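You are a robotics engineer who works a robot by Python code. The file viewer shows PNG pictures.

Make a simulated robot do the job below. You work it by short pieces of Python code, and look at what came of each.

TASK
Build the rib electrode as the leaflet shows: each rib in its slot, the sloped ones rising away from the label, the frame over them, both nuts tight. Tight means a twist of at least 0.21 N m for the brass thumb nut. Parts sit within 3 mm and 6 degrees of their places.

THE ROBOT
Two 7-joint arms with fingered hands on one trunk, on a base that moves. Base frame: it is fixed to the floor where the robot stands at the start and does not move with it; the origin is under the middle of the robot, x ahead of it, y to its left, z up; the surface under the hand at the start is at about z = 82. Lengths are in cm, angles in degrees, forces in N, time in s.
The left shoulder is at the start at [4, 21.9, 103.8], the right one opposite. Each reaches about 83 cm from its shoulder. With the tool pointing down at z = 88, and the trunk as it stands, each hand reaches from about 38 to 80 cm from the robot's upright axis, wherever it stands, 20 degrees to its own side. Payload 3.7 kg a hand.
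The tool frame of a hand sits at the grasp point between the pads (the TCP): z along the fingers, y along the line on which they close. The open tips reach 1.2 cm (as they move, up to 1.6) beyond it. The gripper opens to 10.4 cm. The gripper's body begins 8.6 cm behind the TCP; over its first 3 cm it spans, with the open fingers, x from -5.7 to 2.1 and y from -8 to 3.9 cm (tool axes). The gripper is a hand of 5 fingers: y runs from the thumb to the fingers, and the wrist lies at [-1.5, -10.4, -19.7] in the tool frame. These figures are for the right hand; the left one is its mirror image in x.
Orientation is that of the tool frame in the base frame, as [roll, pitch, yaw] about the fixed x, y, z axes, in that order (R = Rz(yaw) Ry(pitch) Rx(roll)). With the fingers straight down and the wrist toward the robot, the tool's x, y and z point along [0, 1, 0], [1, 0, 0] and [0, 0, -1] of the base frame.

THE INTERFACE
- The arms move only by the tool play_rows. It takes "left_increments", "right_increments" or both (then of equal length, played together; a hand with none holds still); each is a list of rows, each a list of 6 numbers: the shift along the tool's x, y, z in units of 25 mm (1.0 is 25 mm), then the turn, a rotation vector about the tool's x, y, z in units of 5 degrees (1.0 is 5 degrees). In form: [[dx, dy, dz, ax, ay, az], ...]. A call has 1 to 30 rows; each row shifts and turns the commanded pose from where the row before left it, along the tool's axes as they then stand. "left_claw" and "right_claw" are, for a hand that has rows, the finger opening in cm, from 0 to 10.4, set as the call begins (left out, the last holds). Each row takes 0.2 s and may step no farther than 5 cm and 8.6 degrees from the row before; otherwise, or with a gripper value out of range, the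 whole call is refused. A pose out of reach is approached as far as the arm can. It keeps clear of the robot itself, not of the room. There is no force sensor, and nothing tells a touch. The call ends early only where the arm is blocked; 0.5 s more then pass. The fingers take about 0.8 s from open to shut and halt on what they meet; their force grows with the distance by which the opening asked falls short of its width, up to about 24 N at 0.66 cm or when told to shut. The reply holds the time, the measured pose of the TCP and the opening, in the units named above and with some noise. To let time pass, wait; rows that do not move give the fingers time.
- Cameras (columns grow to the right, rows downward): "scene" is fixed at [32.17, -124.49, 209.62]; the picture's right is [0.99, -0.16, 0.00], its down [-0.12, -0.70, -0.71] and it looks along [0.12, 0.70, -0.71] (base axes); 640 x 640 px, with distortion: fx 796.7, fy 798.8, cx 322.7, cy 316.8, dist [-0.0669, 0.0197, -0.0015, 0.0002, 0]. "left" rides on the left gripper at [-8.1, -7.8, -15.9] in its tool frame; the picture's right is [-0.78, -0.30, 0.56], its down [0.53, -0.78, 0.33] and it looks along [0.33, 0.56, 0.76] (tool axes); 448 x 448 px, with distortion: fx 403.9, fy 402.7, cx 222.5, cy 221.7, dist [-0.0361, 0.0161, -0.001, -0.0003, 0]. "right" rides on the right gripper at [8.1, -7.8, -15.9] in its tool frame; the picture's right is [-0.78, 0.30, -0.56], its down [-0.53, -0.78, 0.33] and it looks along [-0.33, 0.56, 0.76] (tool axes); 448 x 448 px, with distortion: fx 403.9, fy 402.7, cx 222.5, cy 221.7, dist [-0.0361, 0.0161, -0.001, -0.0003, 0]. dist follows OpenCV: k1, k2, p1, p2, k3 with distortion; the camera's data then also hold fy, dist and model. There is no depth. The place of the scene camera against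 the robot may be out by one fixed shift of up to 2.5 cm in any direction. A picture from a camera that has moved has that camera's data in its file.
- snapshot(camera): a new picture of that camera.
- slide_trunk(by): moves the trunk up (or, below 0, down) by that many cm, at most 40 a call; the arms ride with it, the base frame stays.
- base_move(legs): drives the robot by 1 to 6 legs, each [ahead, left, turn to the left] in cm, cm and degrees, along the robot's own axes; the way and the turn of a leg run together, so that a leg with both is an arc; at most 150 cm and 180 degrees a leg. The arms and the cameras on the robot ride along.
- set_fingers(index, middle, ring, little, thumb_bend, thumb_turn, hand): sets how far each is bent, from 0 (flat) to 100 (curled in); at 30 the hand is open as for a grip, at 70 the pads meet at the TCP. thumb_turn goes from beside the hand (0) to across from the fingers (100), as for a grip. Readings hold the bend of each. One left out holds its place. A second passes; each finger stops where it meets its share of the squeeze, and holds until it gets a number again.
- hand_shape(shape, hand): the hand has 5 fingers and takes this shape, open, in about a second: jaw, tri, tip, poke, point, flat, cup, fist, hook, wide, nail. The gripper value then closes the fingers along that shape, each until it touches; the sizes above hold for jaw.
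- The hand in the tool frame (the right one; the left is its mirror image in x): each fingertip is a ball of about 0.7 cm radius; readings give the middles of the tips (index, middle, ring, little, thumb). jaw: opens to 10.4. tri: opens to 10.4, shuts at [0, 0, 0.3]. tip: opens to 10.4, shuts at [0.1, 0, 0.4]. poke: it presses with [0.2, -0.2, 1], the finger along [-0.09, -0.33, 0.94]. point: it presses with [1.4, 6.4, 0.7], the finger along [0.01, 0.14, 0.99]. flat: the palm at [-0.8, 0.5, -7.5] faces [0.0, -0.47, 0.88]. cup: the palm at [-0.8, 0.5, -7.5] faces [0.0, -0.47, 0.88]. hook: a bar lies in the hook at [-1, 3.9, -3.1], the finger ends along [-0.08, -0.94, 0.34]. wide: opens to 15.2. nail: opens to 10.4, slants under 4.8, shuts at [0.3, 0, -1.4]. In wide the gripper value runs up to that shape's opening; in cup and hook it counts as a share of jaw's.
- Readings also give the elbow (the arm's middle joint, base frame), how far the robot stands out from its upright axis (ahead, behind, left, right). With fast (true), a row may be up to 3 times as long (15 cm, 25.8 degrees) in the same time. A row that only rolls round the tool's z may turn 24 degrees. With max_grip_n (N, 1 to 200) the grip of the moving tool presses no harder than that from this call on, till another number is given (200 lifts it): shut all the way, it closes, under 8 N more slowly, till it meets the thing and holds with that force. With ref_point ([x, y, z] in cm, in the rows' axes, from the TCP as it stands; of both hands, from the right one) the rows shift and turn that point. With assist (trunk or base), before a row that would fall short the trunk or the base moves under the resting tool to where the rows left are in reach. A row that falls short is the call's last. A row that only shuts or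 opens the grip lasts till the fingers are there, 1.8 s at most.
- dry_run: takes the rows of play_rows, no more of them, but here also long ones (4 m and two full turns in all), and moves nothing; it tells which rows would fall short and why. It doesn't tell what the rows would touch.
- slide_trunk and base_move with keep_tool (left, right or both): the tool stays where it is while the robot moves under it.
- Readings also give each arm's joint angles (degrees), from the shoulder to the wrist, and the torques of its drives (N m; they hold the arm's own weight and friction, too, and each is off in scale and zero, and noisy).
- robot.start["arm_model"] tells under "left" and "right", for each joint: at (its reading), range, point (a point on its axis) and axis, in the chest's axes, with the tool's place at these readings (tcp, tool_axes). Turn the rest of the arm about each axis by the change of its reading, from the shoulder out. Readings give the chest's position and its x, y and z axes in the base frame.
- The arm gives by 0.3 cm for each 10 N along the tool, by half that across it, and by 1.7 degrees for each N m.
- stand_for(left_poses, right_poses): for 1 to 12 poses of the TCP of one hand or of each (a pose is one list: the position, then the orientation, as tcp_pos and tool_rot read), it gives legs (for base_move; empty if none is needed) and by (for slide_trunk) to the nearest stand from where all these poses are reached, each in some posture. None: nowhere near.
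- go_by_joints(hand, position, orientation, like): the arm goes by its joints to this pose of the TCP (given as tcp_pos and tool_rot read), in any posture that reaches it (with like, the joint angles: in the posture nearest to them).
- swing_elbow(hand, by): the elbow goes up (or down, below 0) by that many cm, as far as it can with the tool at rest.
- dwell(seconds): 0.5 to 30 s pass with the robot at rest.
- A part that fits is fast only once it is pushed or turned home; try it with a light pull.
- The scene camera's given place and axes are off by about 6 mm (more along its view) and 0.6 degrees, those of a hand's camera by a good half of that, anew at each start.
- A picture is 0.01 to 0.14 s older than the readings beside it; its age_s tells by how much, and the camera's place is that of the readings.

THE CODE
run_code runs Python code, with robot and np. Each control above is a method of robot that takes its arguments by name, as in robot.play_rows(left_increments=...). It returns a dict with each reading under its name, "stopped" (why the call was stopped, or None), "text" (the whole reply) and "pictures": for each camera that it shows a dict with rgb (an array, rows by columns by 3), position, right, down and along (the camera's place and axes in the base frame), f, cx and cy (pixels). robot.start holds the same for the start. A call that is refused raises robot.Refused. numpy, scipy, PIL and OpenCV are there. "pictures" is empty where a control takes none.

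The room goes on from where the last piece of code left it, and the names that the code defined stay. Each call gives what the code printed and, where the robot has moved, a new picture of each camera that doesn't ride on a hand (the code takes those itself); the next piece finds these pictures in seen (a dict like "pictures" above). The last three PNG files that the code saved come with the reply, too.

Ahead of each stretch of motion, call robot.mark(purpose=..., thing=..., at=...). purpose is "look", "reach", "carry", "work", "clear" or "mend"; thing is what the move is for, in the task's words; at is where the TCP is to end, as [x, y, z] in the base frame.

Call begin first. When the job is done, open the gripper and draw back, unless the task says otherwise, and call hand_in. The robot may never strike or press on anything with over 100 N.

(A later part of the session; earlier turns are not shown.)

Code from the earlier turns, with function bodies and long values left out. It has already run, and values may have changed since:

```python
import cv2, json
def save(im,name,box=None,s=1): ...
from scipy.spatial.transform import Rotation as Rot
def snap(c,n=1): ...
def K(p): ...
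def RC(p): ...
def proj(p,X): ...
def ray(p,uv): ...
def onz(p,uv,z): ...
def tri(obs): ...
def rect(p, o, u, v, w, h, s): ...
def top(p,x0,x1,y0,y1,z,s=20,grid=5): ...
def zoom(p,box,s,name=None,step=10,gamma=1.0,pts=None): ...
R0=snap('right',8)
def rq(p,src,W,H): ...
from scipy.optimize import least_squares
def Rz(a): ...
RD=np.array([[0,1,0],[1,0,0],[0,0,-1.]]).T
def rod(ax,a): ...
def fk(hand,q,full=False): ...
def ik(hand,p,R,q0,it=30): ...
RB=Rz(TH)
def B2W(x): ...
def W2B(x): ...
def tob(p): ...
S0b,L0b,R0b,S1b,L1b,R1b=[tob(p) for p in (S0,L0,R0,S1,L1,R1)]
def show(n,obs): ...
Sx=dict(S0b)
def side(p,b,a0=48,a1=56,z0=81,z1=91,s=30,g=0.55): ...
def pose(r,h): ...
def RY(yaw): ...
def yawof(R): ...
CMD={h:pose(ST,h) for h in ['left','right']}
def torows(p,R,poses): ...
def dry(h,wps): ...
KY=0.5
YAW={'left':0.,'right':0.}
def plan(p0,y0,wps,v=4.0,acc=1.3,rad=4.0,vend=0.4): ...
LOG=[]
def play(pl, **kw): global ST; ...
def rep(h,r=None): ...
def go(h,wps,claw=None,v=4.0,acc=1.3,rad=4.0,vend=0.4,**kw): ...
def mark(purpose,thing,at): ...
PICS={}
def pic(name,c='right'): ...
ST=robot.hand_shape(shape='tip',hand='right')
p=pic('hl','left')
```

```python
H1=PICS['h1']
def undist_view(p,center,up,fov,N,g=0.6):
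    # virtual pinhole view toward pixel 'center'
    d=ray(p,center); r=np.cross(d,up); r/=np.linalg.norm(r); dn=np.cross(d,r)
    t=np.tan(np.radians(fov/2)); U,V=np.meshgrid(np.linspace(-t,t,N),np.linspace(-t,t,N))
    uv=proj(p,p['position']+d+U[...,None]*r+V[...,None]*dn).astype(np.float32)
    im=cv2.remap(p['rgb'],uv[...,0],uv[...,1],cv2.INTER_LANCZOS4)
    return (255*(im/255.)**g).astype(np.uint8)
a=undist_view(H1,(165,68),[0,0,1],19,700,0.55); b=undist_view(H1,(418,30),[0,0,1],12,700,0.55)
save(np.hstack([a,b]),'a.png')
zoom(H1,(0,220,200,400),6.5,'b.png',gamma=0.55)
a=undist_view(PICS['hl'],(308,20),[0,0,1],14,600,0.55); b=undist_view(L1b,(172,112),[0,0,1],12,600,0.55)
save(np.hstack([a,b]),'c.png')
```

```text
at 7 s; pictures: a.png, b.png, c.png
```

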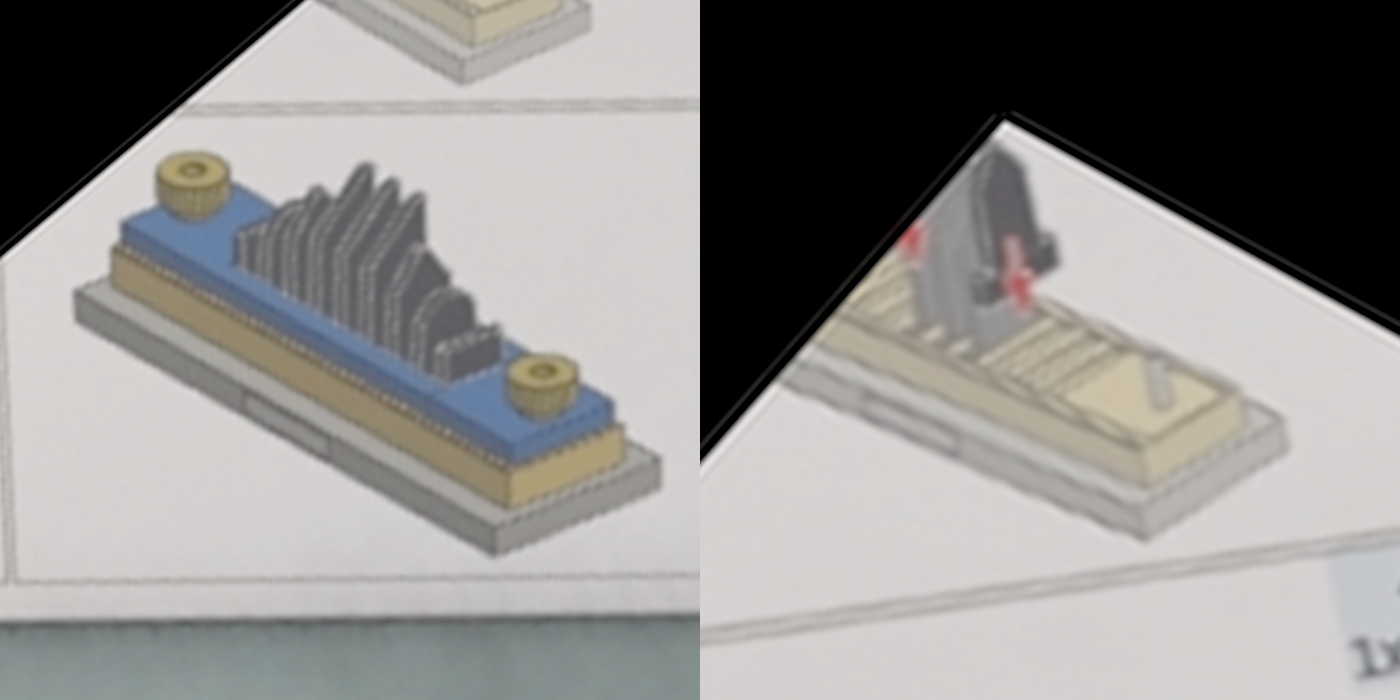

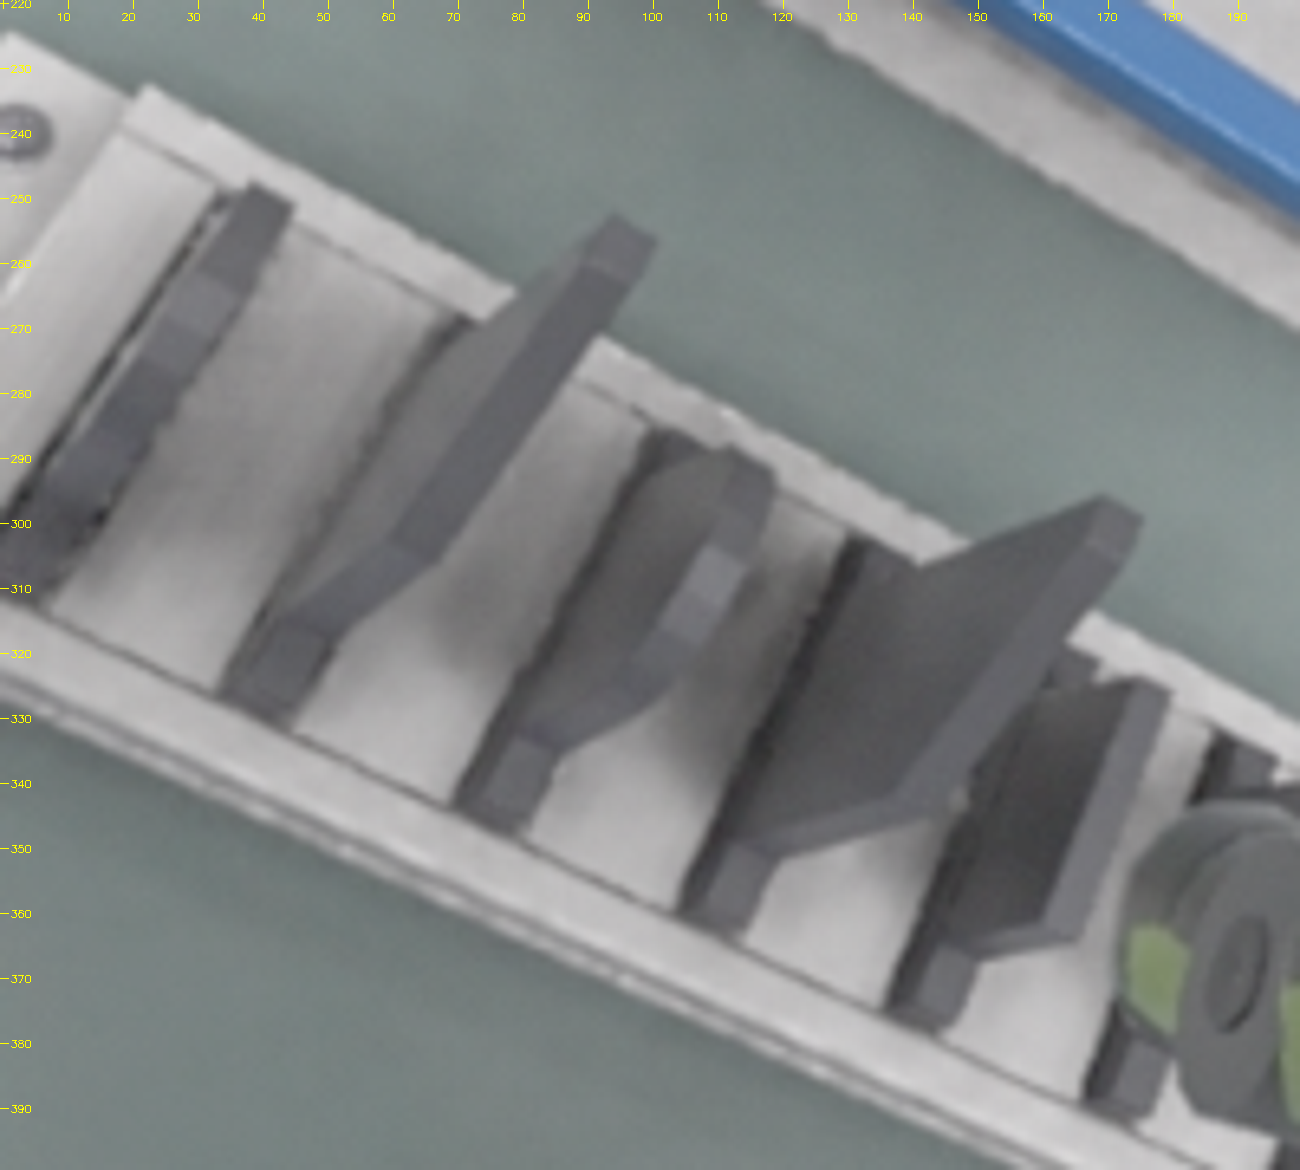

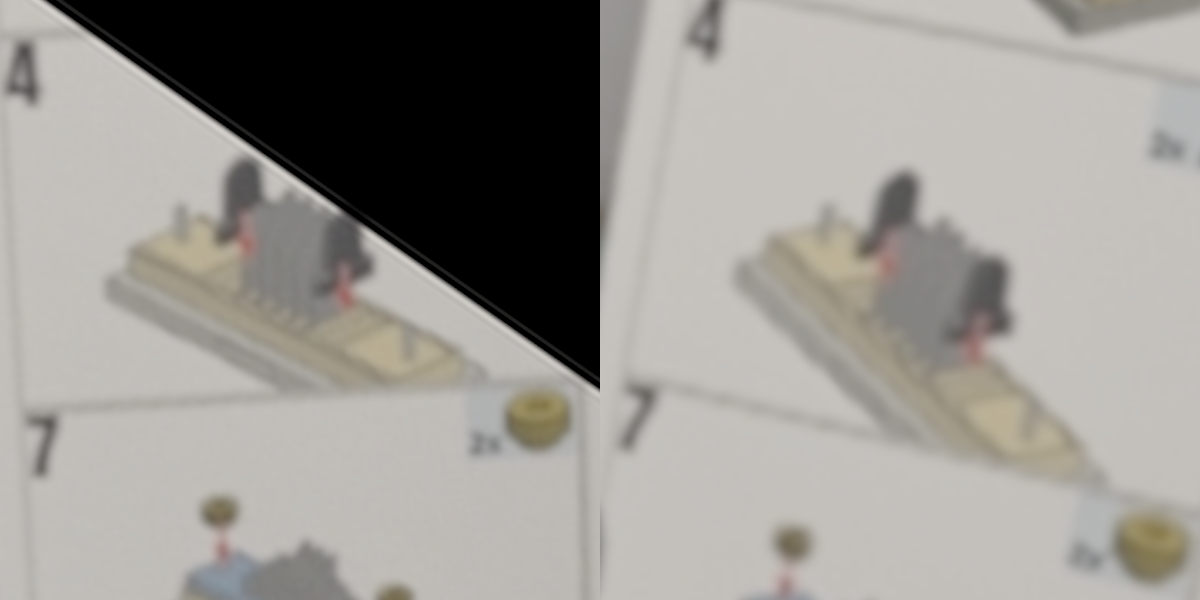

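```python
def intool(p,tool):
    t,R=tool; q=dict(p); q['position']=R.T@(p['position']-t)
    for k in ['right','down','along']: q[k]=R.T@p[k]
    return q
H1t=intool(H1,H1['tool']); print(H1t['position'],RC(H1t))
R0t=intool(R0b,pose(robot.start,'right')); print(R0t['position'],RC(R0t))
def ballpts(p,c,r,n=40):
    d=np.array(c)-p['position']; D=np.linalg.norm(d); d/=D; u=np.cross(d,[0.3,0.2,1]);u/=np.linalg.norm(u);v=np.cross(d,u)
    t=np.linspace(0,2*np.pi,n,endpoint=False)
    return proj(p,np.array(c)-d*r*r/D+r*np.sqrt(1-r*r/D/D)*(np.cos(t)[:,None]*u+np.sin(t)[:,None]*v))
f0=robot.start['right_fingertips']; f1=H1['st']['right_fingertips']
b0=np.vstack([ballpts(R0t,c,.7) for c in f0]); b1=np.vstack([ballpts(H1t,c,.7) for c in f1])
save(np.hstack([zoom(R0,(215,170,305,250),7,gamma=.55,pts=b0),zoom(R0,(135,368,225,448),7,gamma=.55,pts=b0)]),'a.png')
save(np.hstack([zoom(H1,(205,195,295,275),7,gamma=.55,pts=b1),zoom(H1,(155,325,245,405),7,gamma=.55,pts=b1)]),'b.png')
```

```text
[  7.93740515  -7.66789226 -15.68332961] [[-0.77394703  0.29649817 -0.55963838]
 [-0.53696339 -0.77574529  0.33170988]
 [-0.33575271  0.55706974  0.75946009]]
[  8.08202749  -7.67       -16.03413021] [[-0.77767079  0.2943     -0.55554356]
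 [-0.53321625 -0.7768      0.33493115]
 [-0.33297217  0.5567      0.7610823 ]]
at 7 s; pictures: a.png, b.png
```

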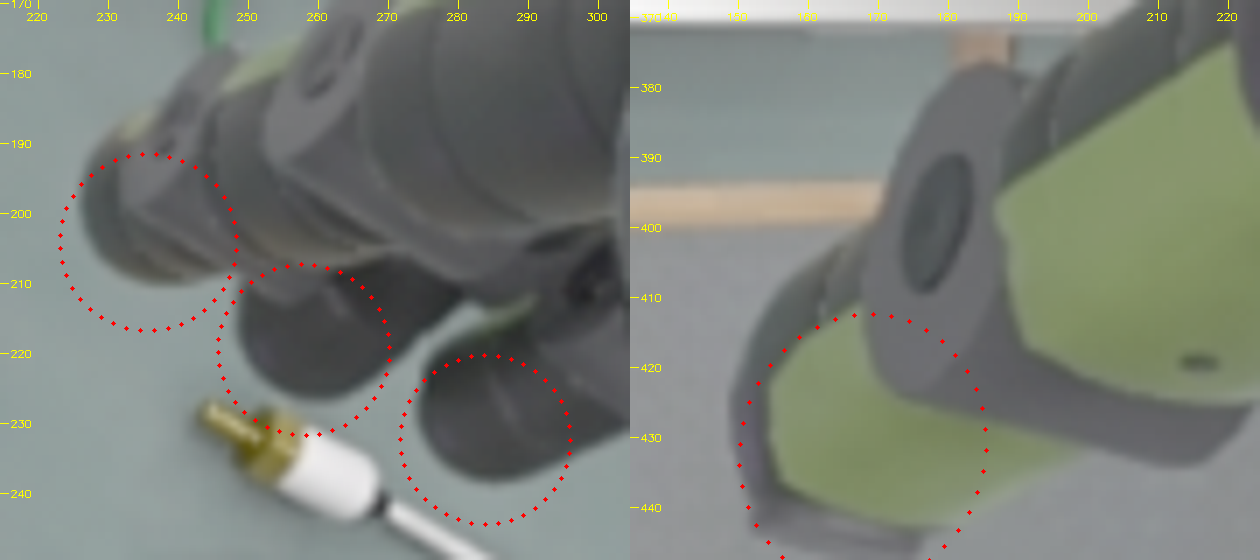

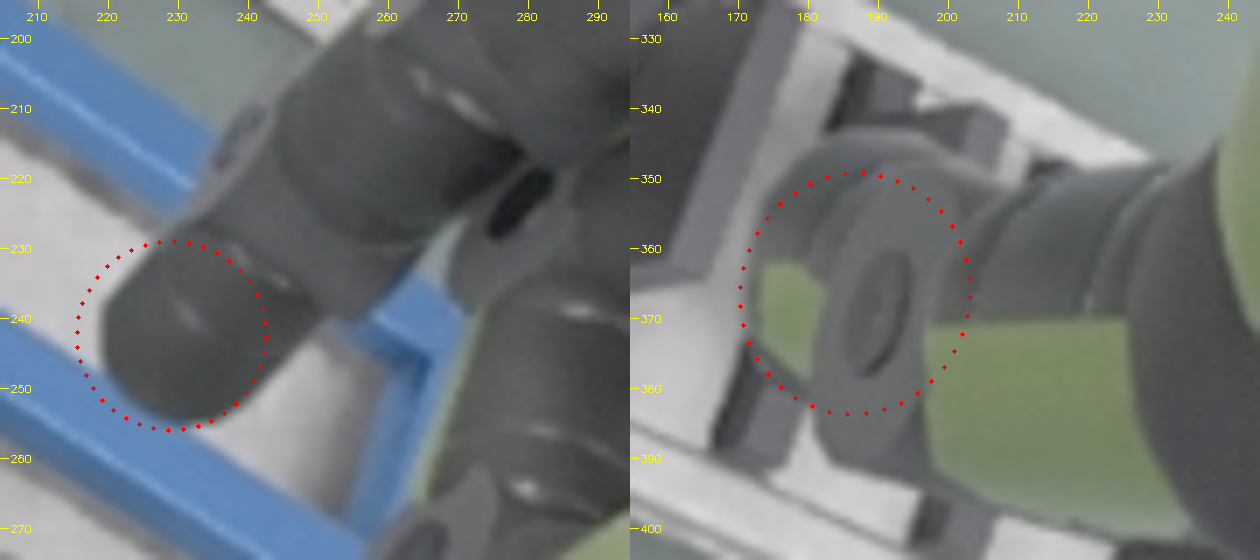

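```python
D=[]
for i in range(4):
    ST=robot.dwell(seconds=0.5); p=pic('h1_%d'%i); D.append(p)
for p in [H1]+D:
    t,R=p['tool']; q=intool(p,p['cmd'])
    print((t-p['cmd'][0]).round(2),np.degrees(Rot.from_matrix(R@p['cmd'][1].T).as_rotvec()).round(2),'| cam',q['position'].round(2),np.degrees(Rot.from_matrix(RC(q).T@RC(H1t)).as_rotvec()).round(2),p['st']['right_fingertips'][0],p['st']['right_fingertips'][4],np.round(p['st']['right_joint angles'],1).tolist(),p['st']['right_joint torques'])
print([np.abs(p['rgb'].astype(int)-H1['rgb']).mean() for p in D])
g=lambda p: cv2.cvtColor(p['rgb'],cv2.COLOR_RGB2GRAY).astype(np.float32)[0:330,0:200]
print([np.round(cv2.phaseCorrelate(g(H1),g(p))[0],2) for p in D])
```

```text
[-0.21  0.11  0.12] [-0.   0.2  0.1] | cam [  8.04  -7.83 -15.83] [ 0.2 -0.  -0.1] [0.06, 3.27, 0.4] [0.02, -3.36, 0.28] [99.5, 18.1, -80.1, 88.5, -116.0, 89.9, -111.8] [17.18, -0.04, 6.41, -0.4, -0.77, -0.38, 0.03]
[-0.19  0.07  0.08] [-0.   0.2  0.1] | cam [  8.    -7.82 -15.8 ] [ 0.21 -0.02 -0.12] [0.06, 3.27, 0.4] [0.02, -3.36, 0.28] [99.5, 18.2, -80.2, 88.6, -116.0, 89.9, -111.8] [16.65, -0.46, 6.32, -0.13, -0.65, -0.26, 0.06]
[-0.19  0.07  0.08] [-0.   0.2  0.1] | cam [  8.    -7.82 -15.79] [ 0.21 -0.02 -0.11] [0.06, 3.27, 0.4] [0.02, -3.36, 0.28] [99.5, 18.2, -80.2, 88.6, -116.0, 89.9, -111.8] [17.54, -0.32, 6.33, -0.05, -0.73, -0.29, 0.07]
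[-0.19  0.07  0.09] [-0.   0.2  0.1] | cam [  8.    -7.82 -15.8 ] [ 0.21 -0.02 -0.12] [0.06, 3.27, 0.4] [0.02, -3.36, 0.28] [99.5, 18.2, -80.2, 88.6, -116.0, 89.9, -111.8] [17.2, -0.5, 6.1, -0.48, -0.69, -0.31, 0.03]
[-0.19  0.07  0.09] [-0.   0.2  0.1] | cam [  8.    -7.82 -15.8 ] [ 0.21 -0.02 -0.12] [0.06, 3.27, 0.4] [0.02, -3.36, 0.28] [99.5, 18.2, -80.2, 88.6, -116.0, 89.9, -111.8] [17.3, -0.1, 6.25, 0.01, -0.72, -0.27, 0.07]
[np.float64(2.8854033801020407), np.float64(2.364194701318027), np.float64(7.806790098852041), np.float64(4.346007055165816)]
[array([-0.35, -0.27]), array([-0.4 , -0.31]), array([-0.37, -0.27]), array([-0.36, -0.25])]
at 9 s; pictures: scene
```

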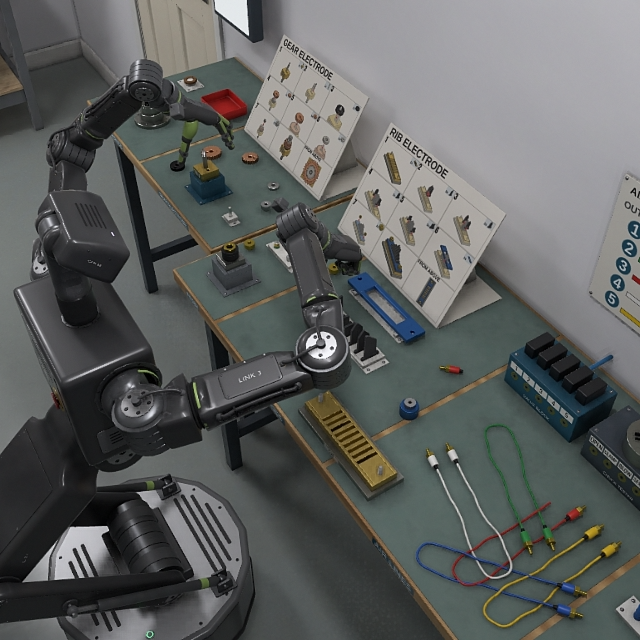

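```python
PICS['h1']=D[-1]; H1=PICS['h1']
for n,p,c,st in [('R0',R0b,'right',robot.start),('L0',L0b,'left',robot.start),('S0',S0b,'scene',robot.start),('S1',S1b,'scene',None),('R1',R1b,'right',None),('L1',L1b,'left',None)]:
    p['cam']=c; PICS[n]=p
    if st and c!='scene': p['tool']=pose(st,c); p['st']=st
PICS['R1']['tool']=(W2B([54.6,-25.02,111.52]),RB.T@Rot.from_euler('xyz',[-179.8,-0.1,112.1],degrees=True).as_matrix())
PICS['L1']['tool']=(W2B([37.73,5.61,112.64]),RB.T@Rot.from_euler('xyz',[-179.9,0,112.2],degrees=True).as_matrix())
for n in ['R0','R1','h1','L0','L1','hl']:
    q=intool(PICS[n],PICS[n]['tool']); print(n,q['position'].round(2),RC(q).round(4).tolist())
# leaflet plane
A=show('lf corner',[(R0b,(82.5,68.5)),(R1b,(119.5,125.5)),(L0b,(365.5,46.5))])
Bq=show('lf cross',[(H1,(259.5,81.5)),(L0b,(254.5,84)),(L1b,(307.5,33.5))])
C=show('lf cross2',[(H1,(77,60)),(L0b,(240,196)),(L1b,(261.5,143.5))])
nL=np.cross(C-A,Bq-A); nL/=np.linalg.norm(nL); print(nL)
uL=np.array([0,-1.,0]); vL=np.cross(nL,uL); vL*=-np.sign(vL[2]); print(vL)
oL=A-uL*40-vL*25
ims=[rect(PICS[n],oL,uL,vL,42,26,13) for n in ['h1','R1','R0','L0','L1','hl']]
save(np.vstack([np.hstack(ims[i:i+2]) for i in (0,2,4)]),'a.png')
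```

```text
R0 [  8.08  -7.67 -16.03] [[-0.7777, 0.2943, -0.5555], [-0.5332, -0.7768, 0.3349], [-0.333, 0.5567, 0.7611]]
R1 [  7.98  -7.77 -15.72] [[-0.7761, 0.2941, -0.5578], [-0.5346, -0.776, 0.3349], [-0.3345, 0.558, 0.7594]]
h1 [  7.94  -7.67 -15.68] [[-0.7737, 0.2968, -0.5598], [-0.5374, -0.7756, 0.3314], [-0.3358, 0.5572, 0.7595]]
L0 [ -8.1   -7.73 -15.91] [[-0.7766, -0.2936, 0.5574], [0.5336, -0.7768, 0.3343], [0.3348, 0.557, 0.76]]
L1 [ -8.04  -7.83 -15.9 ] [[-0.7735, -0.2986, 0.5591], [0.5383, -0.7752, 0.3305], [0.3348, 0.5567, 0.7603]]
hl [ -8.45  -7.73 -16.01] [[-0.7754, -0.2965, 0.5576], [0.5353, -0.777, 0.3313], [0.3349, 0.5553, 0.7611]]
lf corner [ 70.86 -36.24  81.28] [array([-2.9, -0.4]), array([2.1, 0.3]), array([ 0.9, -0.6])]
lf cross [ 73.88 -21.28  90.99] [array([-2.2, -4.2]), array([ 2.5, -0.2]), array([ 0.5, -1.4])]
lf cross2 [70.95 -7.77 82.43] [array([-2.6, -5.3]), array([1.5, 1.6]), array([ 2.1, -2.3])]
[ 0.95035413  0.00953848 -0.31102418]
[-0.31102418 -0.         -0.95035413]
at 9 s; pictures: a.png
```

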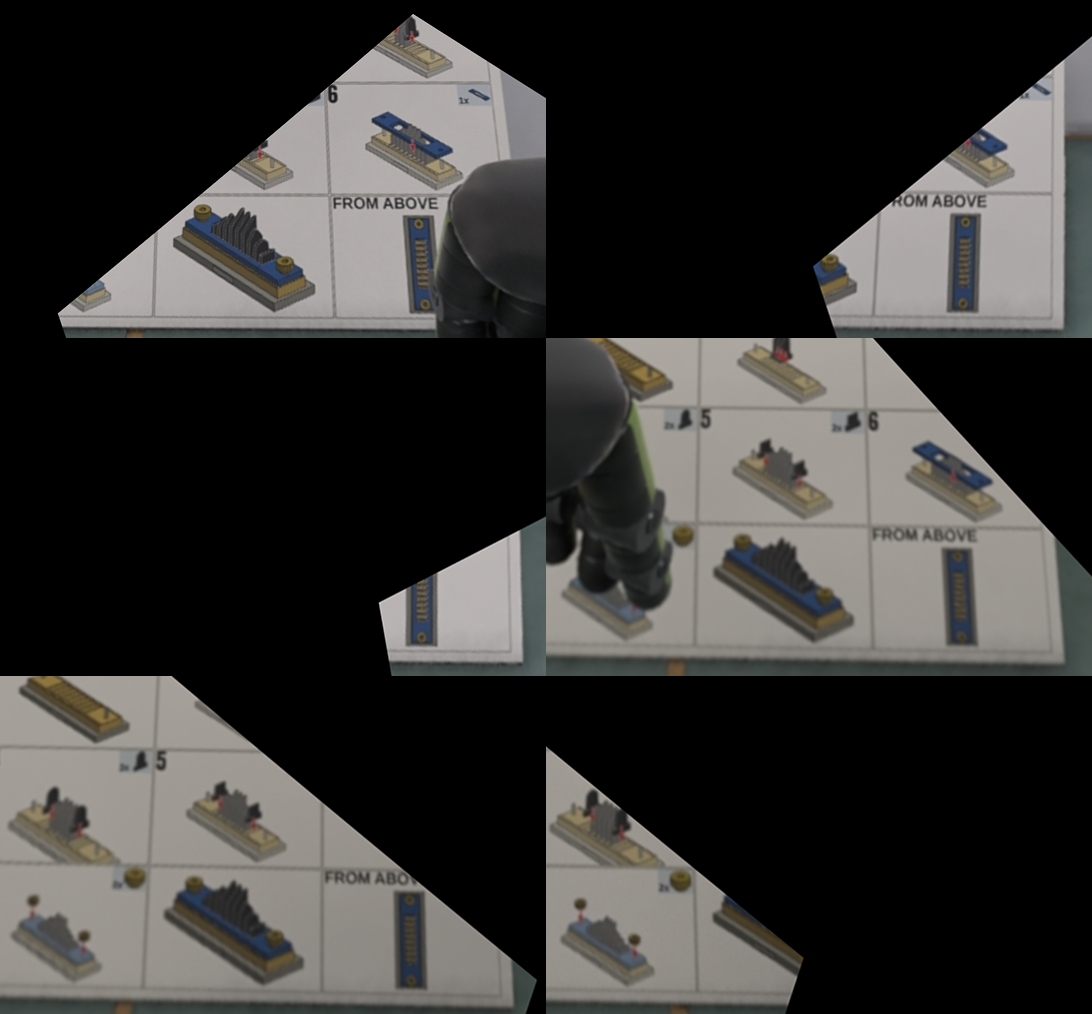

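```python
CAL={'right':np.zeros(6),'left':np.zeros(6),'scene':np.zeros(6)}
PCOR={}
def applyc(p,c):
    # c: shift (cm) and rotvec (deg) in the camera's own axes
    R=RC(p); U,_,Vt=np.linalg.svd(R); R=U@Vt
    q=dict(p); q['position']=p['position']+R.T@c[:3]
    R2=(R.T@Rot.from_rotvec(np.radians(c[3:])).as_matrix()).T
    q['right'],q['down'],q['along']=R2; return q
def cal(n,own=True):
    p=PICS[n]; return applyc(p,CAL[p['cam']]+(PCOR.get(n,0) if own else 0))
def patch(p,X,u,v,h,s):
    im=rect(p,np.array(X)-h*np.array(u)-h*np.array(v),u,v,2*h+1e-6,2*h+1e-6,s)
    c=proj(p,np.array(X)+np.array([[a,b] for a in(-1,1) for b in (-1,1)])@np.array([u,v])*min(h,0.7))
    ok=(c>=0).all() and (c<p['rgb'].shape[0]-1).all()
    return cv2.GaussianBlur(im.astype(np.float32).mean(2),(0,0),1.0),ok
def match(ref,names,X,u,v,h=1.0,sr=0.9,s=20,thr=0.85):
    u=np.array(u,float);v=np.array(v,float)
    T,ok=patch(cal(ref),X,u,v,h,s); out={ref:proj(cal(ref),X)}
    if not ok: return {}
    for n in names:
        if n==ref: continue
        p=cal(n); I,ok=patch(p,X,u,v,h+sr,s)
        if not ok: continue
        M=cv2.matchTemplate(I,T,cv2.TM_CCOEFF_NORMED); _,mx,_,(j,i)=cv2.minMaxLoc(M)
        if mx<thr or not(0<i<M.shape[0]-1 and 0<j<M.shape[1]-1): continue
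        dj=0.5*(M[i,j-1]-M[i,j+1])/(M[i,j-1]-2*M[i,j]+M[i,j+1]); di=0.5*(M[i-1,j]-M[i+1,j])/(M[i-1,j]-2*M[i,j]+M[i+1,j])
        Y=np.array(X)+u*(j+dj-(M.shape[1]-1)/2)/s+v*(i+di-(M.shape[0]-1)/2)/s
        out[n]=proj(p,Y)
    return out
def onplane(p,uv,o,n):
    d=ray(p,uv); return p['position']+d*((np.array(o)-p['position'])@n/(d@n))
HU,HV=[0,-1,0],[-1,0,0]
FE={}  # name: dict(ref,uv,X,u,v,h)
def addf(name,ref,uv,z=None,h=0.8):
    if z is None: X=onplane(cal(ref),uv,A,nL); u,v=uL,vL
    else: X=onz(cal(ref),uv,z); u,v=HU,HV
    FE[name]=dict(ref=ref,uv=np.array(uv,float),X=X,u=u,v=v,h=h)
for i,(ref,uv) in enumerate([('h1',(259.5,81.5)),('h1',(77,60)),('h1',(199,153)),('h1',(160,15)),('h1',(193,99)),('h1',(296,144)),('h1',(257,186)),('h1',(285,112)),('h1',(310,135)),('h1',(343,60)),('h1',(358,115)),('h1',(340,132)),('h1',(240,35)),('h1',(126,22)),('h1',(190,122)),('h1',(415,102)),('h1',(45,15)),('R1',(77,80)),('R1',(119,124)),('R1',(152,64)),('L1',(224,106)),('L1',(190,148)),('L1',(222,144)),('L1',(193,48)),('L1',(122,108)),('L1',(175,105)),('L1',(160,48))]):
    addf('lf%d'%i,ref,uv,None,1.2)
addf('scrFL','L0',(344.8,240.2),82.3,.6);addf('scrNL','L0',(371,259),82.3,.6);addf('scrFR','R0',(79,174.4),82.3,.6);addf('scrNR','R0',(75.1,204),82.3,.6)
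addf('holeL','h1',(105.5,154),84,.9);addf('holeR','R1',(96.3,149),84,.9)
addf('frFL','h1',(107,124.5),84,.7);addf('frFR','R1',(114,142),84,.7);addf('winFL','h1',(157,161),84,.5)
addf('stscr','h1',(94,193.5),82.3,.5)
addf('nut1','L1',(279.5,192.5),83.5,.8);addf('nut2','hl',(343,277.5),83.5,.8)
addf('wb1','L1',(268.3,262.3),82.3,.6);addf('wb2','hl',(340,236),82.3,.6);addf('ch1','L1',(289,335.5),82.3,.6)
addf('plug','R1',(178,201),82.7,1.6);addf('hold','R1',(171.5,303.5),85,1.0)
addf('bFL','R1',(17,364),84.8,.6);addf('gFL','R1',(17,348),83.2,.6);addf('wash','hl',(233,249.5),83.5,1);addf('wash2','hl',(185,242),82.5,1)
addf('strip','h1',(58,58),82,1.2)
NAMES=['R0','R1','h1','L0','L1','hl','S0','S1']
def rematch(names,sr=0.9,thr=0.85):
    for k,f in FE.items():
        n=np.cross(f['u'],f['v']); X=onplane(cal(f['ref']),f['uv'],f['X'],n)
        f['obs']=match(f['ref'],names,X,f['u'],f['v'],f['h'],sr,thr=thr); f['obs'].update(f.get('man',{}))
def ba(names,sp=0.03,sa=0.03,verbose=True):
    from scipy.sparse import lil_matrix
    ks=[k for k,f in FE.items() if len([n for n in f['obs'] if n in names])>=2]
    cams=['right','left','scene']
    O={n:[(i,FE[k]['obs'][n]) for i,k in enumerate(ks) if n in FE[k]['obs']] for n in names}
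    O={n:(np.array([i for i,_ in o]),np.array([u for _,u in o])) for n,o in O.items() if o}
    ns=list(O)
    x0=np.r_[np.concatenate([CAL[c] for c in cams]),np.concatenate([PCOR.get(n,np.zeros(6)) for n in ns]),np.concatenate([FE[k]['X'] for k in ks])]
    sig=np.r_[[.25]*3,[.25]*3,[.25]*3,[.25]*3,[1.5]*3,[.5]*3]
    def res(x,det=False):
        C=x[:18].reshape(3,6);Pc=x[18:18+6*len(ns)].reshape(-1,6);X=x[18+6*len(ns):].reshape(-1,3)
        r=[];dd={}
        for j,n in enumerate(ns):
            p=applyc(PICS[n],C[cams.index(PICS[n]['cam'])]+Pc[j]); e=proj(p,X[O[n][0]])-O[n][1]; dd[n]=e
            e=e/0.35; m=np.linalg.norm(e,axis=1,keepdims=True)+1e-9; r.append((e*np.sqrt(4*np.log1p(m*m/4))/m).ravel())
            r.append(Pc[j]/(np.array([sp]*3+[sa]*3) if PICS[n]['cam']!='scene' else 1e-3))
        r.append(x[:18]/sig)
        return dd if det else np.concatenate(r)
    s=least_squares(res,x0,max_nfev=40); x=s.x
    for i,c in enumerate(cams): CAL[c]=x[6*i:6*i+6]
    for j,n in enumerate(ns): PCOR[n]=x[18+6*j:24+6*j]
    for i,k in enumerate(ks): FE[k]['X']=x[18+6*len(ns):].reshape(-1,3)[i]
    if verbose:
        cov=np.sqrt(np.diag(np.linalg.pinv(s.jac.T@s.jac)))
        print('cost',s.cost)
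        for i,c in enumerate(cams): print(c,CAL[c].round(2),cov[6*i:6*i+6].round(2))
        for n,e in res(x,True).items(): print(n,len(e),'med',np.median(np.linalg.norm(e,axis=1)).round(2),'max',np.abs(e).max().round(1),PCOR[n].round(2))
rematch(NAMES,1.2); print({k:list(f['obs']) for k,f in FE.items()})
ba(NAMES,verbose=False); rematch(NAMES,0.5,0.8); ba(NAMES)
for k,f in FE.items():
    if not k.startswith('lf'): print(k,f['X'].round(2),list(f['obs']))
```

```text
{'lf0': ['h1', 'L0', 'L1'], 'lf1': ['h1', 'L0', 'L1', 'hl', 'S0', 'S1'], 'lf2': ['h1', 'R1', 'L0', 'L1', 'S0', 'S1'], 'lf3': ['h1'], 'lf4': ['h1', 'L0', 'L1'], 'lf5': ['h1', 'R1', 'L0', 'L1', 'S0', 'S1'], 'lf6': ['h1', 'R0', 'R1'], 'lf7': ['h1', 'R1', 'L0', 'L1', 'S0', 'S1'], 'lf8': ['h1', 'R1', 'L0'], 'lf9': ['h1', 'L0', 'S0', 'S1'], 'lf10': ['h1', 'R1', 'S0', 'S1'], 'lf11': ['h1'], 'lf12': ['h1', 'L0', 'L1', 'S0', 'S1'], 'lf13': ['h1', 'L0', 'L1', 'hl', 'S0', 'S1'], 'lf14': ['h1', 'R1', 'L0', 'L1'], 'lf15': ['h1'], 'lf16': ['h1', 'L1'], 'lf17': ['R1', 'R0', 'L0', 'L1'], 'lf18': ['R1', 'R0', 'L0', 'L1'], 'lf19': ['R1'], 'lf20': ['L1', 'L0', 'hl', 'S0', 'S1'], 'lf21': ['L1', 'hl', 'S0', 'S1'], 'lf22': ['L1', 'hl', 'S0', 'S1'], 'lf23': ['L1', 'L0'], 'lf24': ['L1'], 'lf25': ['L1', 'S0', 'S1'], 'lf26': ['L1', 'L0'], 'scrFL': ['L0', 'L1'], 'scrNL': ['L0', 'L1'], 'scrFR': ['R0', 'R1', 'S0', 'S1'], 'scrNR': ['R0', 'R1', 'h1', 'S0', 'S1'], 'holeL': ['h1', 'L0', 'L1', 'S0'], 'holeR': ['R1', 'R0', 'L0'], 'frFL': ['h1', 'L0', 'L1', 'S0'], 'frFR': ['R1', 'R0', 'S0', 'S1'], 'winFL': ['h1'], 'stscr': ['h1', 'L0', 'L1'], 'nut1': ['L1', 'L0', 'hl', 'S0'], 'nut2': ['hl', 'S1'], 'wb1': ['L1', 'L0'], 'wb2': ['hl'], 'ch1': ['L1'], 'plug': ['R1', 'R0'], 'hold': ['R1', 'R0', 'S0', 'S1'], 'bFL': ['R1'], 'gFL': ['R1', 'R0', 'S0'],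 'wash': ['hl', 'L0', 'S0', 'S1'], 'wash2': ['hl', 'L0'], 'strip': ['h1', 'L0', 'L1', 'hl', 'S1']}
cost 42.86303259848856
right [ 0.27  0.2   0.03 -0.19 -0.36 -0.22] [0.14 0.13 0.16 0.13 0.11 0.09]
left [ 0.39 -0.16 -0.1  -0.1   0.74 -0.48] [0.16 0.14 0.16 0.13 0.13 0.11]
scene [-0.15 -0.57 -1.38 -0.3   0.14  0.6 ] [0.52 0.57 0.43 0.17 0.17 0.17]
R0 9 med 0.17 max 0.3 [-0.02  0.04  0.01 -0.03 -0.02 -0.03]
R1 15 med 0.1 max 0.3 [ 0.   -0.03 -0.01  0.03 -0.   -0.01]
h1 20 med 0.15 max 1.3 [ 0.03 -0.01  0.    0.    0.02  0.03]
L0 28 med 0.1 max 0.9 [-0.   -0.    0.   -0.   -0.    0.01]
L1 27 med 0.12 max 0.3 [ 0.01 -0.02 -0.02  0.02  0.02 -0.02]
hl 12 med 0.12 max 0.5 [-0.    0.02  0.01 -0.02 -0.01  0.  ]
S0 32 med 0.14 max 0.4 [-0. -0.  0.  0. -0.  0.]
S1 27 med 0.14 max 0.3 [ 0.  0. -0. -0.  0. -0.]
scrFL [ 53.08 -12.44  82.39] ['L0', 'L1']
scrNL [ 49.13 -12.48  82.35] ['L0', 'L1']
scrFR [ 53.41 -37.92  82.23] ['R0', 'R1', 'S0', 'S1']
scrNR [ 49.4  -37.97  82.33] ['R0', 'R1', 'h1', 'S0', 'S1']
holeL [ 62.75 -14.86  83.9 ] ['h1', 'L0', 'L1', 'S0']
holeR [ 62.87 -35.41  84.08] ['R1', 'R0', 'L0', 'S0', 'S1']
frFL [ 65.25 -13.64  83.89] ['h1', 'L0', 'L1', 'S0']
frFR [ 66.89 -36.7   81.87] ['R1', 'S0', 'S1']
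winFL [ 64.22 -18.48  85.16] ['h1', 'L0']
stscr [ 60.01 -15.85  82.37] ['h1', 'L0', 'L1']
nut1 [60.04 -7.75 83.59] ['L1', 'L0', 'hl', 'S0']
nut2 [47.12 11.05 83.54] ['hl', 'S1']
wb1 [52.52 -1.88 82.32] ['L1', 'L0', 'hl']
wb2 [52.82 10.23 82.3 ] ['hl']
ch1 [43.18  0.62 82.3 ] ['L1']
plug [ 63.86 -47.73  83.29] ['R1', 'R0']
hold [ 50.01 -51.83  85.38] ['R1', 'R0', 'S0', 'S1']
bFL [ 38.07 -40.22  84.8 ] ['R1']
gFL [ 39.15 -39.82  83.38] ['R1', 'R0']
wash [58.12 22.61 83.52] ['hl', 'L0', 'S0', 'S1']
wash2 [64.54 30.18 82.45] ['hl', 'L0', 'S0']
strip [69.81 -6.96 81.62] ['h1', 'L0', 'L1', 'hl', 'S0']
at 9 s; pictures: none, as the robot has not moved
```

```python
MN={'right':(np.array([8.1,-7.8,-15.9]),np.array([[-0.7767,0.2944,-0.5569],[-0.5337,-0.7771,0.3335],[-0.3346,0.5562,0.7607]]))}
MN['left']=(np.array([-8.1,-7.8,-15.9]),np.array([[-0.7767,-0.2944,0.5569],[0.5337,-0.7771,0.3335],[0.3346,0.5562,0.7607]]))
def orth(R):
    U,_,Vt=np.linalg.svd(R); return U@Vt
def camtool(p):
    t,M=MN[p['cam']]; R=orth(RC(p).T@orth(M)); return p['position']-R@t,R
def toolcam(c,C=None):
    p=dict(PICS['R0' if c=='right' else 'L0']); p['position']=MN[c][0]; p['right'],p['down'],p['along']=orth(MN[c][1])
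    return applyc(p,CAL[c] if C is None else C)
def edgefit_circle(p,c0,r0,a0,a1,n=25):
    g=p['rgb'].astype(np.float32).mean(2); pts=[]
    for a in np.radians(np.linspace(a0,a1,n)):
        rr=np.arange(r0-3,r0+3.01,.1); xy=np.array(c0)+rr[:,None]*[np.cos(a),np.sin(a)]
        v=cv2.remap(g,xy[:,0].astype(np.float32)[None],xy[:,1].astype(np.float32)[None],cv2.INTER_CUBIC)[0]
        d=np.abs(np.convolve(np.gradient(v),np.ones(7)/7,'same')); pts.append(xy[np.argmax(d)])
    pts=np.array(pts); s=least_squares(lambda x: np.linalg.norm(pts-x[:2],axis=1)-x[2],[*c0,r0],loss='soft_l1',f_scale=.2)
    return s.x.round(2),np.std(s.fun).round(2)
print(edgefit_circle(H1,(232,242),13,50,205), proj(toolcam('right',np.zeros(6)),f1[0]),proj(toolcam('right'),f1[0]))
for c,r,a0,a1,f in [((238.6,197.9),12.3,90,200,f0[0]),((260.7,214.6),12,60,180,f0[1]),((286,226.6),11.7,80,210,f0[2])]:
    print(edgefit_circle(PICS['R0'],c,r,a0,a1),proj(toolcam('right',np.zeros(6)),f),proj(toolcam('right'),f))
print(proj(toolcam('right',np.zeros(6)),[f0[4],f1[4]]),proj(toolcam('right'),[f0[4],f1[4]]))
for n in ['R0','R1','h1']:
    t,R=camtool(PICS[n]); print(n,t.round(2),np.degrees(Rot.from_matrix(R@RD.T).as_rotvec()).round(2),(PICS[n]['tool'][0]-t).round(2))
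```

```text
(array([231.49, 242.47,  12.88]), np.float64(0.17)) [230.60026741 242.9979708 ] [228.01162329 237.86712521]
(array([237.77, 198.31,  11.95]), np.float64(0.14)) [237.47794954 201.27659997] [235.32020328 196.30182996]
(array([259.97, 214.98,  11.94]), np.float64(0.14)) [259.62416977 216.73616221] [257.60209035 211.98626039]
(array([284.98, 227.47,  11.15]), np.float64(0.21)) [285.48450965 229.64053499] [283.54403976 225.06608641]
[[170.23107325 427.84377285]
 [189.66894092 365.04535976]] [[165.32339147 421.19328332]
 [185.5257858  358.9741542 ]]
R0 [ 33.36 -38.67 111.52] [ 1.000e-02 -3.000e-02 -2.199e+01] [-0.14  0.04 -0.12]
R1 [ 41.32 -43.77 111.36] [0.07 0.08 0.16] [-0.07  0.12  0.16]
h1 [ 51.57 -22.12  95.9 ] [-0.22  0.21  0.28] [-0.16  0.2   0.19]
at 9 s; pictures: none, as the robot has not moved
```

```python
TIPS=[('right',f1[0],(231.49,242.47)),('right',f0[0],(237.77,198.31)),('right',f0[1],(259.97,214.98)),('right',f0[2],(284.98,227.47))]
EXTRA=[]
def ba(names,sp=0.02,sa=0.025,verbose=True):
    ks=[k for k,f in FE.items() if len([n for n in f['obs'] if n in names])>=2]
    cams=['right','left','scene']
    O={n:[(i,FE[k]['obs'][n]) for i,k in enumerate(ks) if n in FE[k]['obs']] for n in names}
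    O={n:(np.array([i for i,_ in o]),np.array([u for _,u in o])) for n,o in O.items() if o}
    ns=list(O)
    x0=np.r_[np.concatenate([CAL[c] for c in cams]),np.concatenate([PCOR.get(n,np.zeros(6)) for n in ns]),np.concatenate([FE[k]['X'] for k in ks])]
    sig=np.r_[[.25]*3,[.25]*3,[.25]*3,[.25]*3,[1.5]*3,[.5]*3]
    def res(x,det=False):
        C=x[:18].reshape(3,6);Pc=x[18:18+6*len(ns)].reshape(-1,6);X=x[18+6*len(ns):].reshape(-1,3)
        r=[];dd={}
        for j,n in enumerate(ns):
            p=applyc(PICS[n],C[cams.index(PICS[n]['cam'])]+Pc[j]); e=proj(p,X[O[n][0]])-O[n][1]; dd[n]=e
            e=e/0.3; m=np.linalg.norm(e,axis=1,keepdims=True)+1e-9; r.append((e*np.sqrt(4*np.log1p(m*m/4))/m).ravel())
            r.append(Pc[j]/(np.array([sp]*3+[sa]*3) if PICS[n]['cam']!='scene' else 1e-3))
        r.append(x[:18]/sig)
        tc={c:toolcam(c,C[i]) for i,c in enumerate(cams[:2])}
        for c,X3,uv in TIPS: r.append((proj(tc[c],X3)-uv)/1.3)
        for f in EXTRA: r.append(f(tc))
        return dd if det else np.concatenate(r)
    s=least_squares(res,x0,max_nfev=30); x=s.x
    for i,c in enumerate(cams): CAL[c]=x[6*i:6*i+6]
    for j,n in enumerate(ns): PCOR[n]=x[18+6*j:24+6*j]
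    for i,k in enumerate(ks): FE[k]['X']=x[18+6*len(ns):].reshape(-1,3)[i]
    if verbose:
        cov=np.sqrt(np.diag(np.linalg.pinv(s.jac.T@s.jac)))
        print('cost',s.cost)
        for i,c in enumerate(cams): print(c,CAL[c].round(2),cov[6*i:6*i+6].round(2))
        for n,e in res(x,True).items(): print(n,len(e),'med',np.median(np.linalg.norm(e,axis=1)).round(2),'max',np.abs(e).max().round(1),PCOR[n].round(2))
# left fingertips
fl=robot.start['left_fingertips']; tcl=toolcam('left',np.zeros(6))
for c,r,a0,a1,f in [((201.5,199),12,-20,90,fl[0]),((180,215),12,0,120,fl[1]),((154,227),11.5,-30,100,fl[2])]:
    e=edgefit_circle(PICS['L0'],c,r,a0,a1); print(e,proj(tcl,f),proj(toolcam('left'),f)); TIPS.append(('left',f,tuple(e[0][:2])))
del FE['frFR']
ba(NAMES)
for k,f in FE.items():
    if not k.startswith('lf'): print(k,f['X'].round(2),list(f['obs']))
h=cal('h1')
# rib 4 corners
show('r4 topfar L',[(h,(169.2,295.5)),(cal('L0'),(387.6,146.3))])
show('r4 topfar R',[(h,(175.5,299)),(cal('L0'),(390.2,142.8))])
for z in [83.3,83.5,83.7]: print(z,onz(h,[(113,348.4),(119.2,351.8),(107.2,360.3),(113.7,363.8)],z).round(2).tolist())
```

```text
(array([201.67, 199.77,  12.  ]), np.float64(0.26)) [208.36054662 200.27717839] [196.24947153 202.30411463]
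(array([180.04, 215.61,  11.76]), np.float64(0.23)) [185.569472   216.07177867] [173.60564318 217.76022599]
(array([155.1 , 227.87,  10.75]), np.float64(0.3)) [158.37347834 228.61194938] [146.43160822 230.00597486]
cost 66.68118564681454
right [ 0.13  0.04 -0.13 -0.17 -0.33 -0.31] [0.05 0.06 0.09 0.12 0.09 0.07]
left [ 0.   -0.08 -0.16 -0.19  0.91 -0.53] [0.07 0.06 0.1  0.09 0.1  0.08]
scene [-0.04 -1.03 -1.4  -0.38  0.06  0.56] [0.45 0.5  0.36 0.15 0.15 0.15]
R0 9 med 0.16 max 0.3 [-0.02  0.04  0.   -0.05 -0.02 -0.03]
R1 14 med 0.14 max 0.3 [ 0.01 -0.03 -0.    0.05  0.01 -0.  ]
h1 20 med 0.16 max 1.5 [ 0.02 -0.01 -0.    0.    0.02  0.03]
L0 28 med 0.12 max 0.9 [ 0.01  0.01 -0.01 -0.01  0.01  0.  ]
L1 27 med 0.11 max 0.3 [ 0.01 -0.03 -0.01  0.04  0.02 -0.02]
hl 12 med 0.15 max 0.7 [-0.01  0.01  0.01 -0.03 -0.01  0.01]
S0 31 med 0.15 max 0.3 [-0. -0.  0.  0. -0.  0.]
S1 26 med 0.14 max 0.3 [ 0.  0. -0. -0.  0. -0.]
scrFL [ 53.06 -12.21  82.5 ] ['L0', 'L1']
scrNL [ 49.12 -12.25  82.46] ['L0', 'L1']
scrFR [ 53.43 -37.71  82.37] ['R0', 'R1', 'S0', 'S1']
scrNR [ 49.43 -37.76  82.46] ['R0', 'R1', 'h1', 'S0', 'S1']
holeL [ 62.74 -14.62  84.  ] ['h1', 'L0', 'L1', 'S0']
holeR [ 62.89 -35.19  84.21] ['R1', 'R0', 'L0', 'S0', 'S1']
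frFL [ 65.23 -13.4   84.  ] ['h1', 'L0', 'L1', 'S0']
winFL [ 64.36 -18.28  85.07] ['h1', 'L0']
stscr [ 60.   -15.62  82.48] ['h1', 'L0', 'L1']
nut1 [60.01 -7.51 83.72] ['L1', 'L0', 'hl', 'S0']
nut2 [47.08 11.31 83.61] ['hl', 'S1']
wb1 [52.46 -1.65 82.47] ['L1', 'L0', 'hl']
wb2 [52.82 10.23 82.3 ] ['hl']
ch1 [43.18  0.62 82.3 ] ['L1']
plug [ 63.9  -47.5   83.42] ['R1', 'R0']
hold [ 50.06 -51.61  85.51] ['R1', 'R0', 'S0', 'S1']
bFL [ 38.07 -40.22  84.8 ] ['R1']
gFL [ 39.17 -39.61  83.62] ['R1', 'R0']
wash [58.09 22.9  83.56] ['hl', 'L0', 'S0', 'S1']
wash2 [64.51 30.48 82.46] ['hl', 'L0', 'S0']
strip [69.76 -6.72 81.74] ['h1', 'L0', 'L1', 'hl', 'S0']
r4 topfar L [ 53.01 -22.41  89.31] [array([0., 0.]), array([-0.,  0.])]
r4 topfar R [ 52.95 -22.81  89.49] [array([-0.1, -0. ]), array([ 0. , -0.1])]
83.3 [[49.96, -22.34, 83.3], [49.95, -22.85, 83.3], [49.09, -22.33, 83.3], [49.07, -22.86, 83.3]]
83.5 [[49.92, -22.28, 83.5], [49.9, -22.79, 83.5], [49.05, -22.27, 83.5], [49.03, -22.8, 83.5]]
83.7 [[49.88, -22.22, 83.7], [49.86, -22.73, 83.7], [49.01, -22.22, 83.7], [48.99, -22.74, 83.7]]
at 9 s; pictures: none, as the robot has not moved
```

```python
tc=toolcam('right')
def gridx(p,x,y0=-8,y1=8,z0=-10,z1=3,s=60,g=.55):
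    im=rect(p,[x,y0,z0],[0,1,0],[0,0,1],y1-y0,z1-z0,s); im=(255*(im/255.)**g).astype(np.uint8).copy()
    for y in range(y0,y1):
        cv2.putText(im,'%d'%y,(int((y-y0)*s)-5,12),0,.4,(255,255,0),1)
        for z in range(z0,z1): cv2.circle(im,(int((y-y0)*s),int((z-z0)*s)),2,(255,0,255),-1)
    for z in range(z0,z1): cv2.putText(im,'%d'%z,(0,int((z-z0)*s)+4),0,.4,(255,255,0),1)
    return im
q=dict(tc); q['rgb']=H1['rgb']
save(gridx(q,-0.3),'a.png')
zoom(H1,(200,170,340,320),7,'b.png',gamma=.5,pts=np.vstack([ballpts(tc,c,.7) for c in f1]))
```

```text
at 9 s; pictures: a.png, b.png
```

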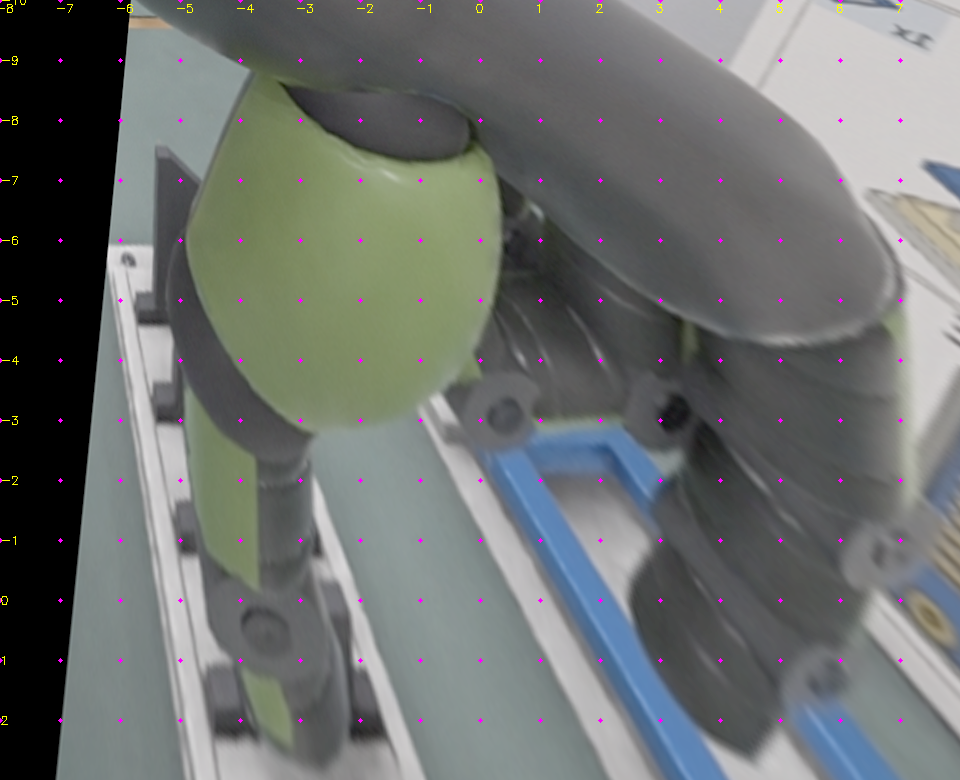

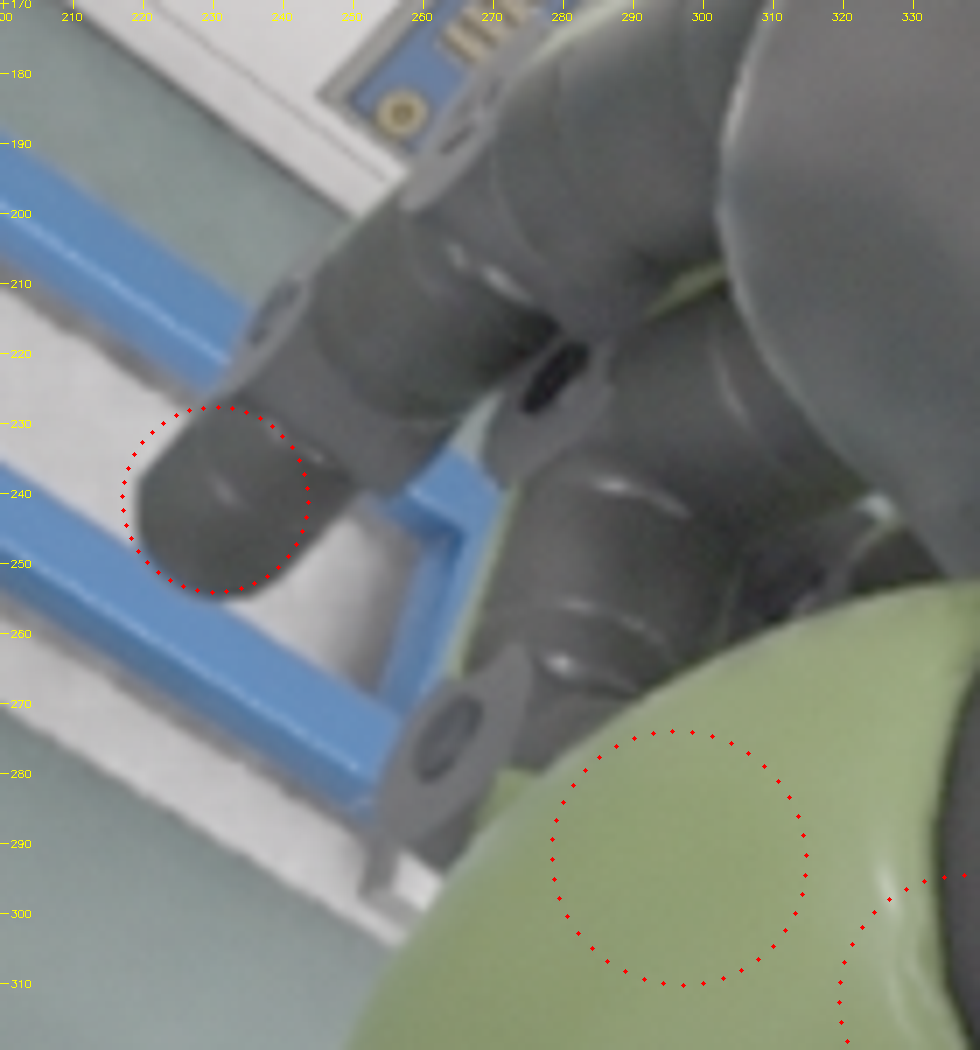

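```python
# rib model: local u along width (+ away), v lateral, w up; origin at shoulder top centre
DIM=dict(hw=1.5,fw=2.3,t=0.25,fd=1.5,lo=4.0,hi=5.9,fl=0.3,glo=3.2,ghi=5.0,gfl=0.15,rlo=2.0,flat=2.3)
def profile(kind,d=None):
    d=d or DIM; hw,fw=d['hw'],d['fw']
    if kind=='slope': tp=[(-hw,d['lo']),(hw-d['fl'],d['hi']),(hw,d['hi'])]
    elif kind=='slopeR': tp=[(-hw,d['hi']),(-hw+d['fl'],d['hi']),(hw,d['lo'])]
    elif kind=='gable': tp=[(-hw,d['glo']),(-d['gfl'],d['ghi']),(d['gfl'],d['ghi']),(hw,d['glo'])]
    elif kind=='round': tp=[(-hw*np.cos(a),d['rlo']+hw*np.sin(a)) for a in np.linspace(0,np.pi,7)]
    else: tp=[(-hw,d['flat']),(hw,d['flat'])]
    return np.array([(-fw,-d['fd']),(-fw,0),(-hw,0)]+tp+[(hw,0),(fw,0),(fw,-d['fd'])])
def prism(kind,d=None):
    d=d or DIM; P=profile(kind,d); n=len(P)
    V=np.array([(u,s*d['t'],w) for s in (1,-1) for u,w in P])
    E=[(i,(i+1)%n) for i in range(n)]+[(n+i,n+(i+1)%n) for i in range(n)]+[(i,n+i) for i in range(n)]
    return V,E,P
from matplotlib.path import Path
```

```text
Traceback (most recent call last):
  File "code21", line 17, in <module>
    from matplotlib.path import Path
ModuleNotFoundError: No module named 'matplotlib'
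at 9 s; pictures: none, as the robot has not moved
```

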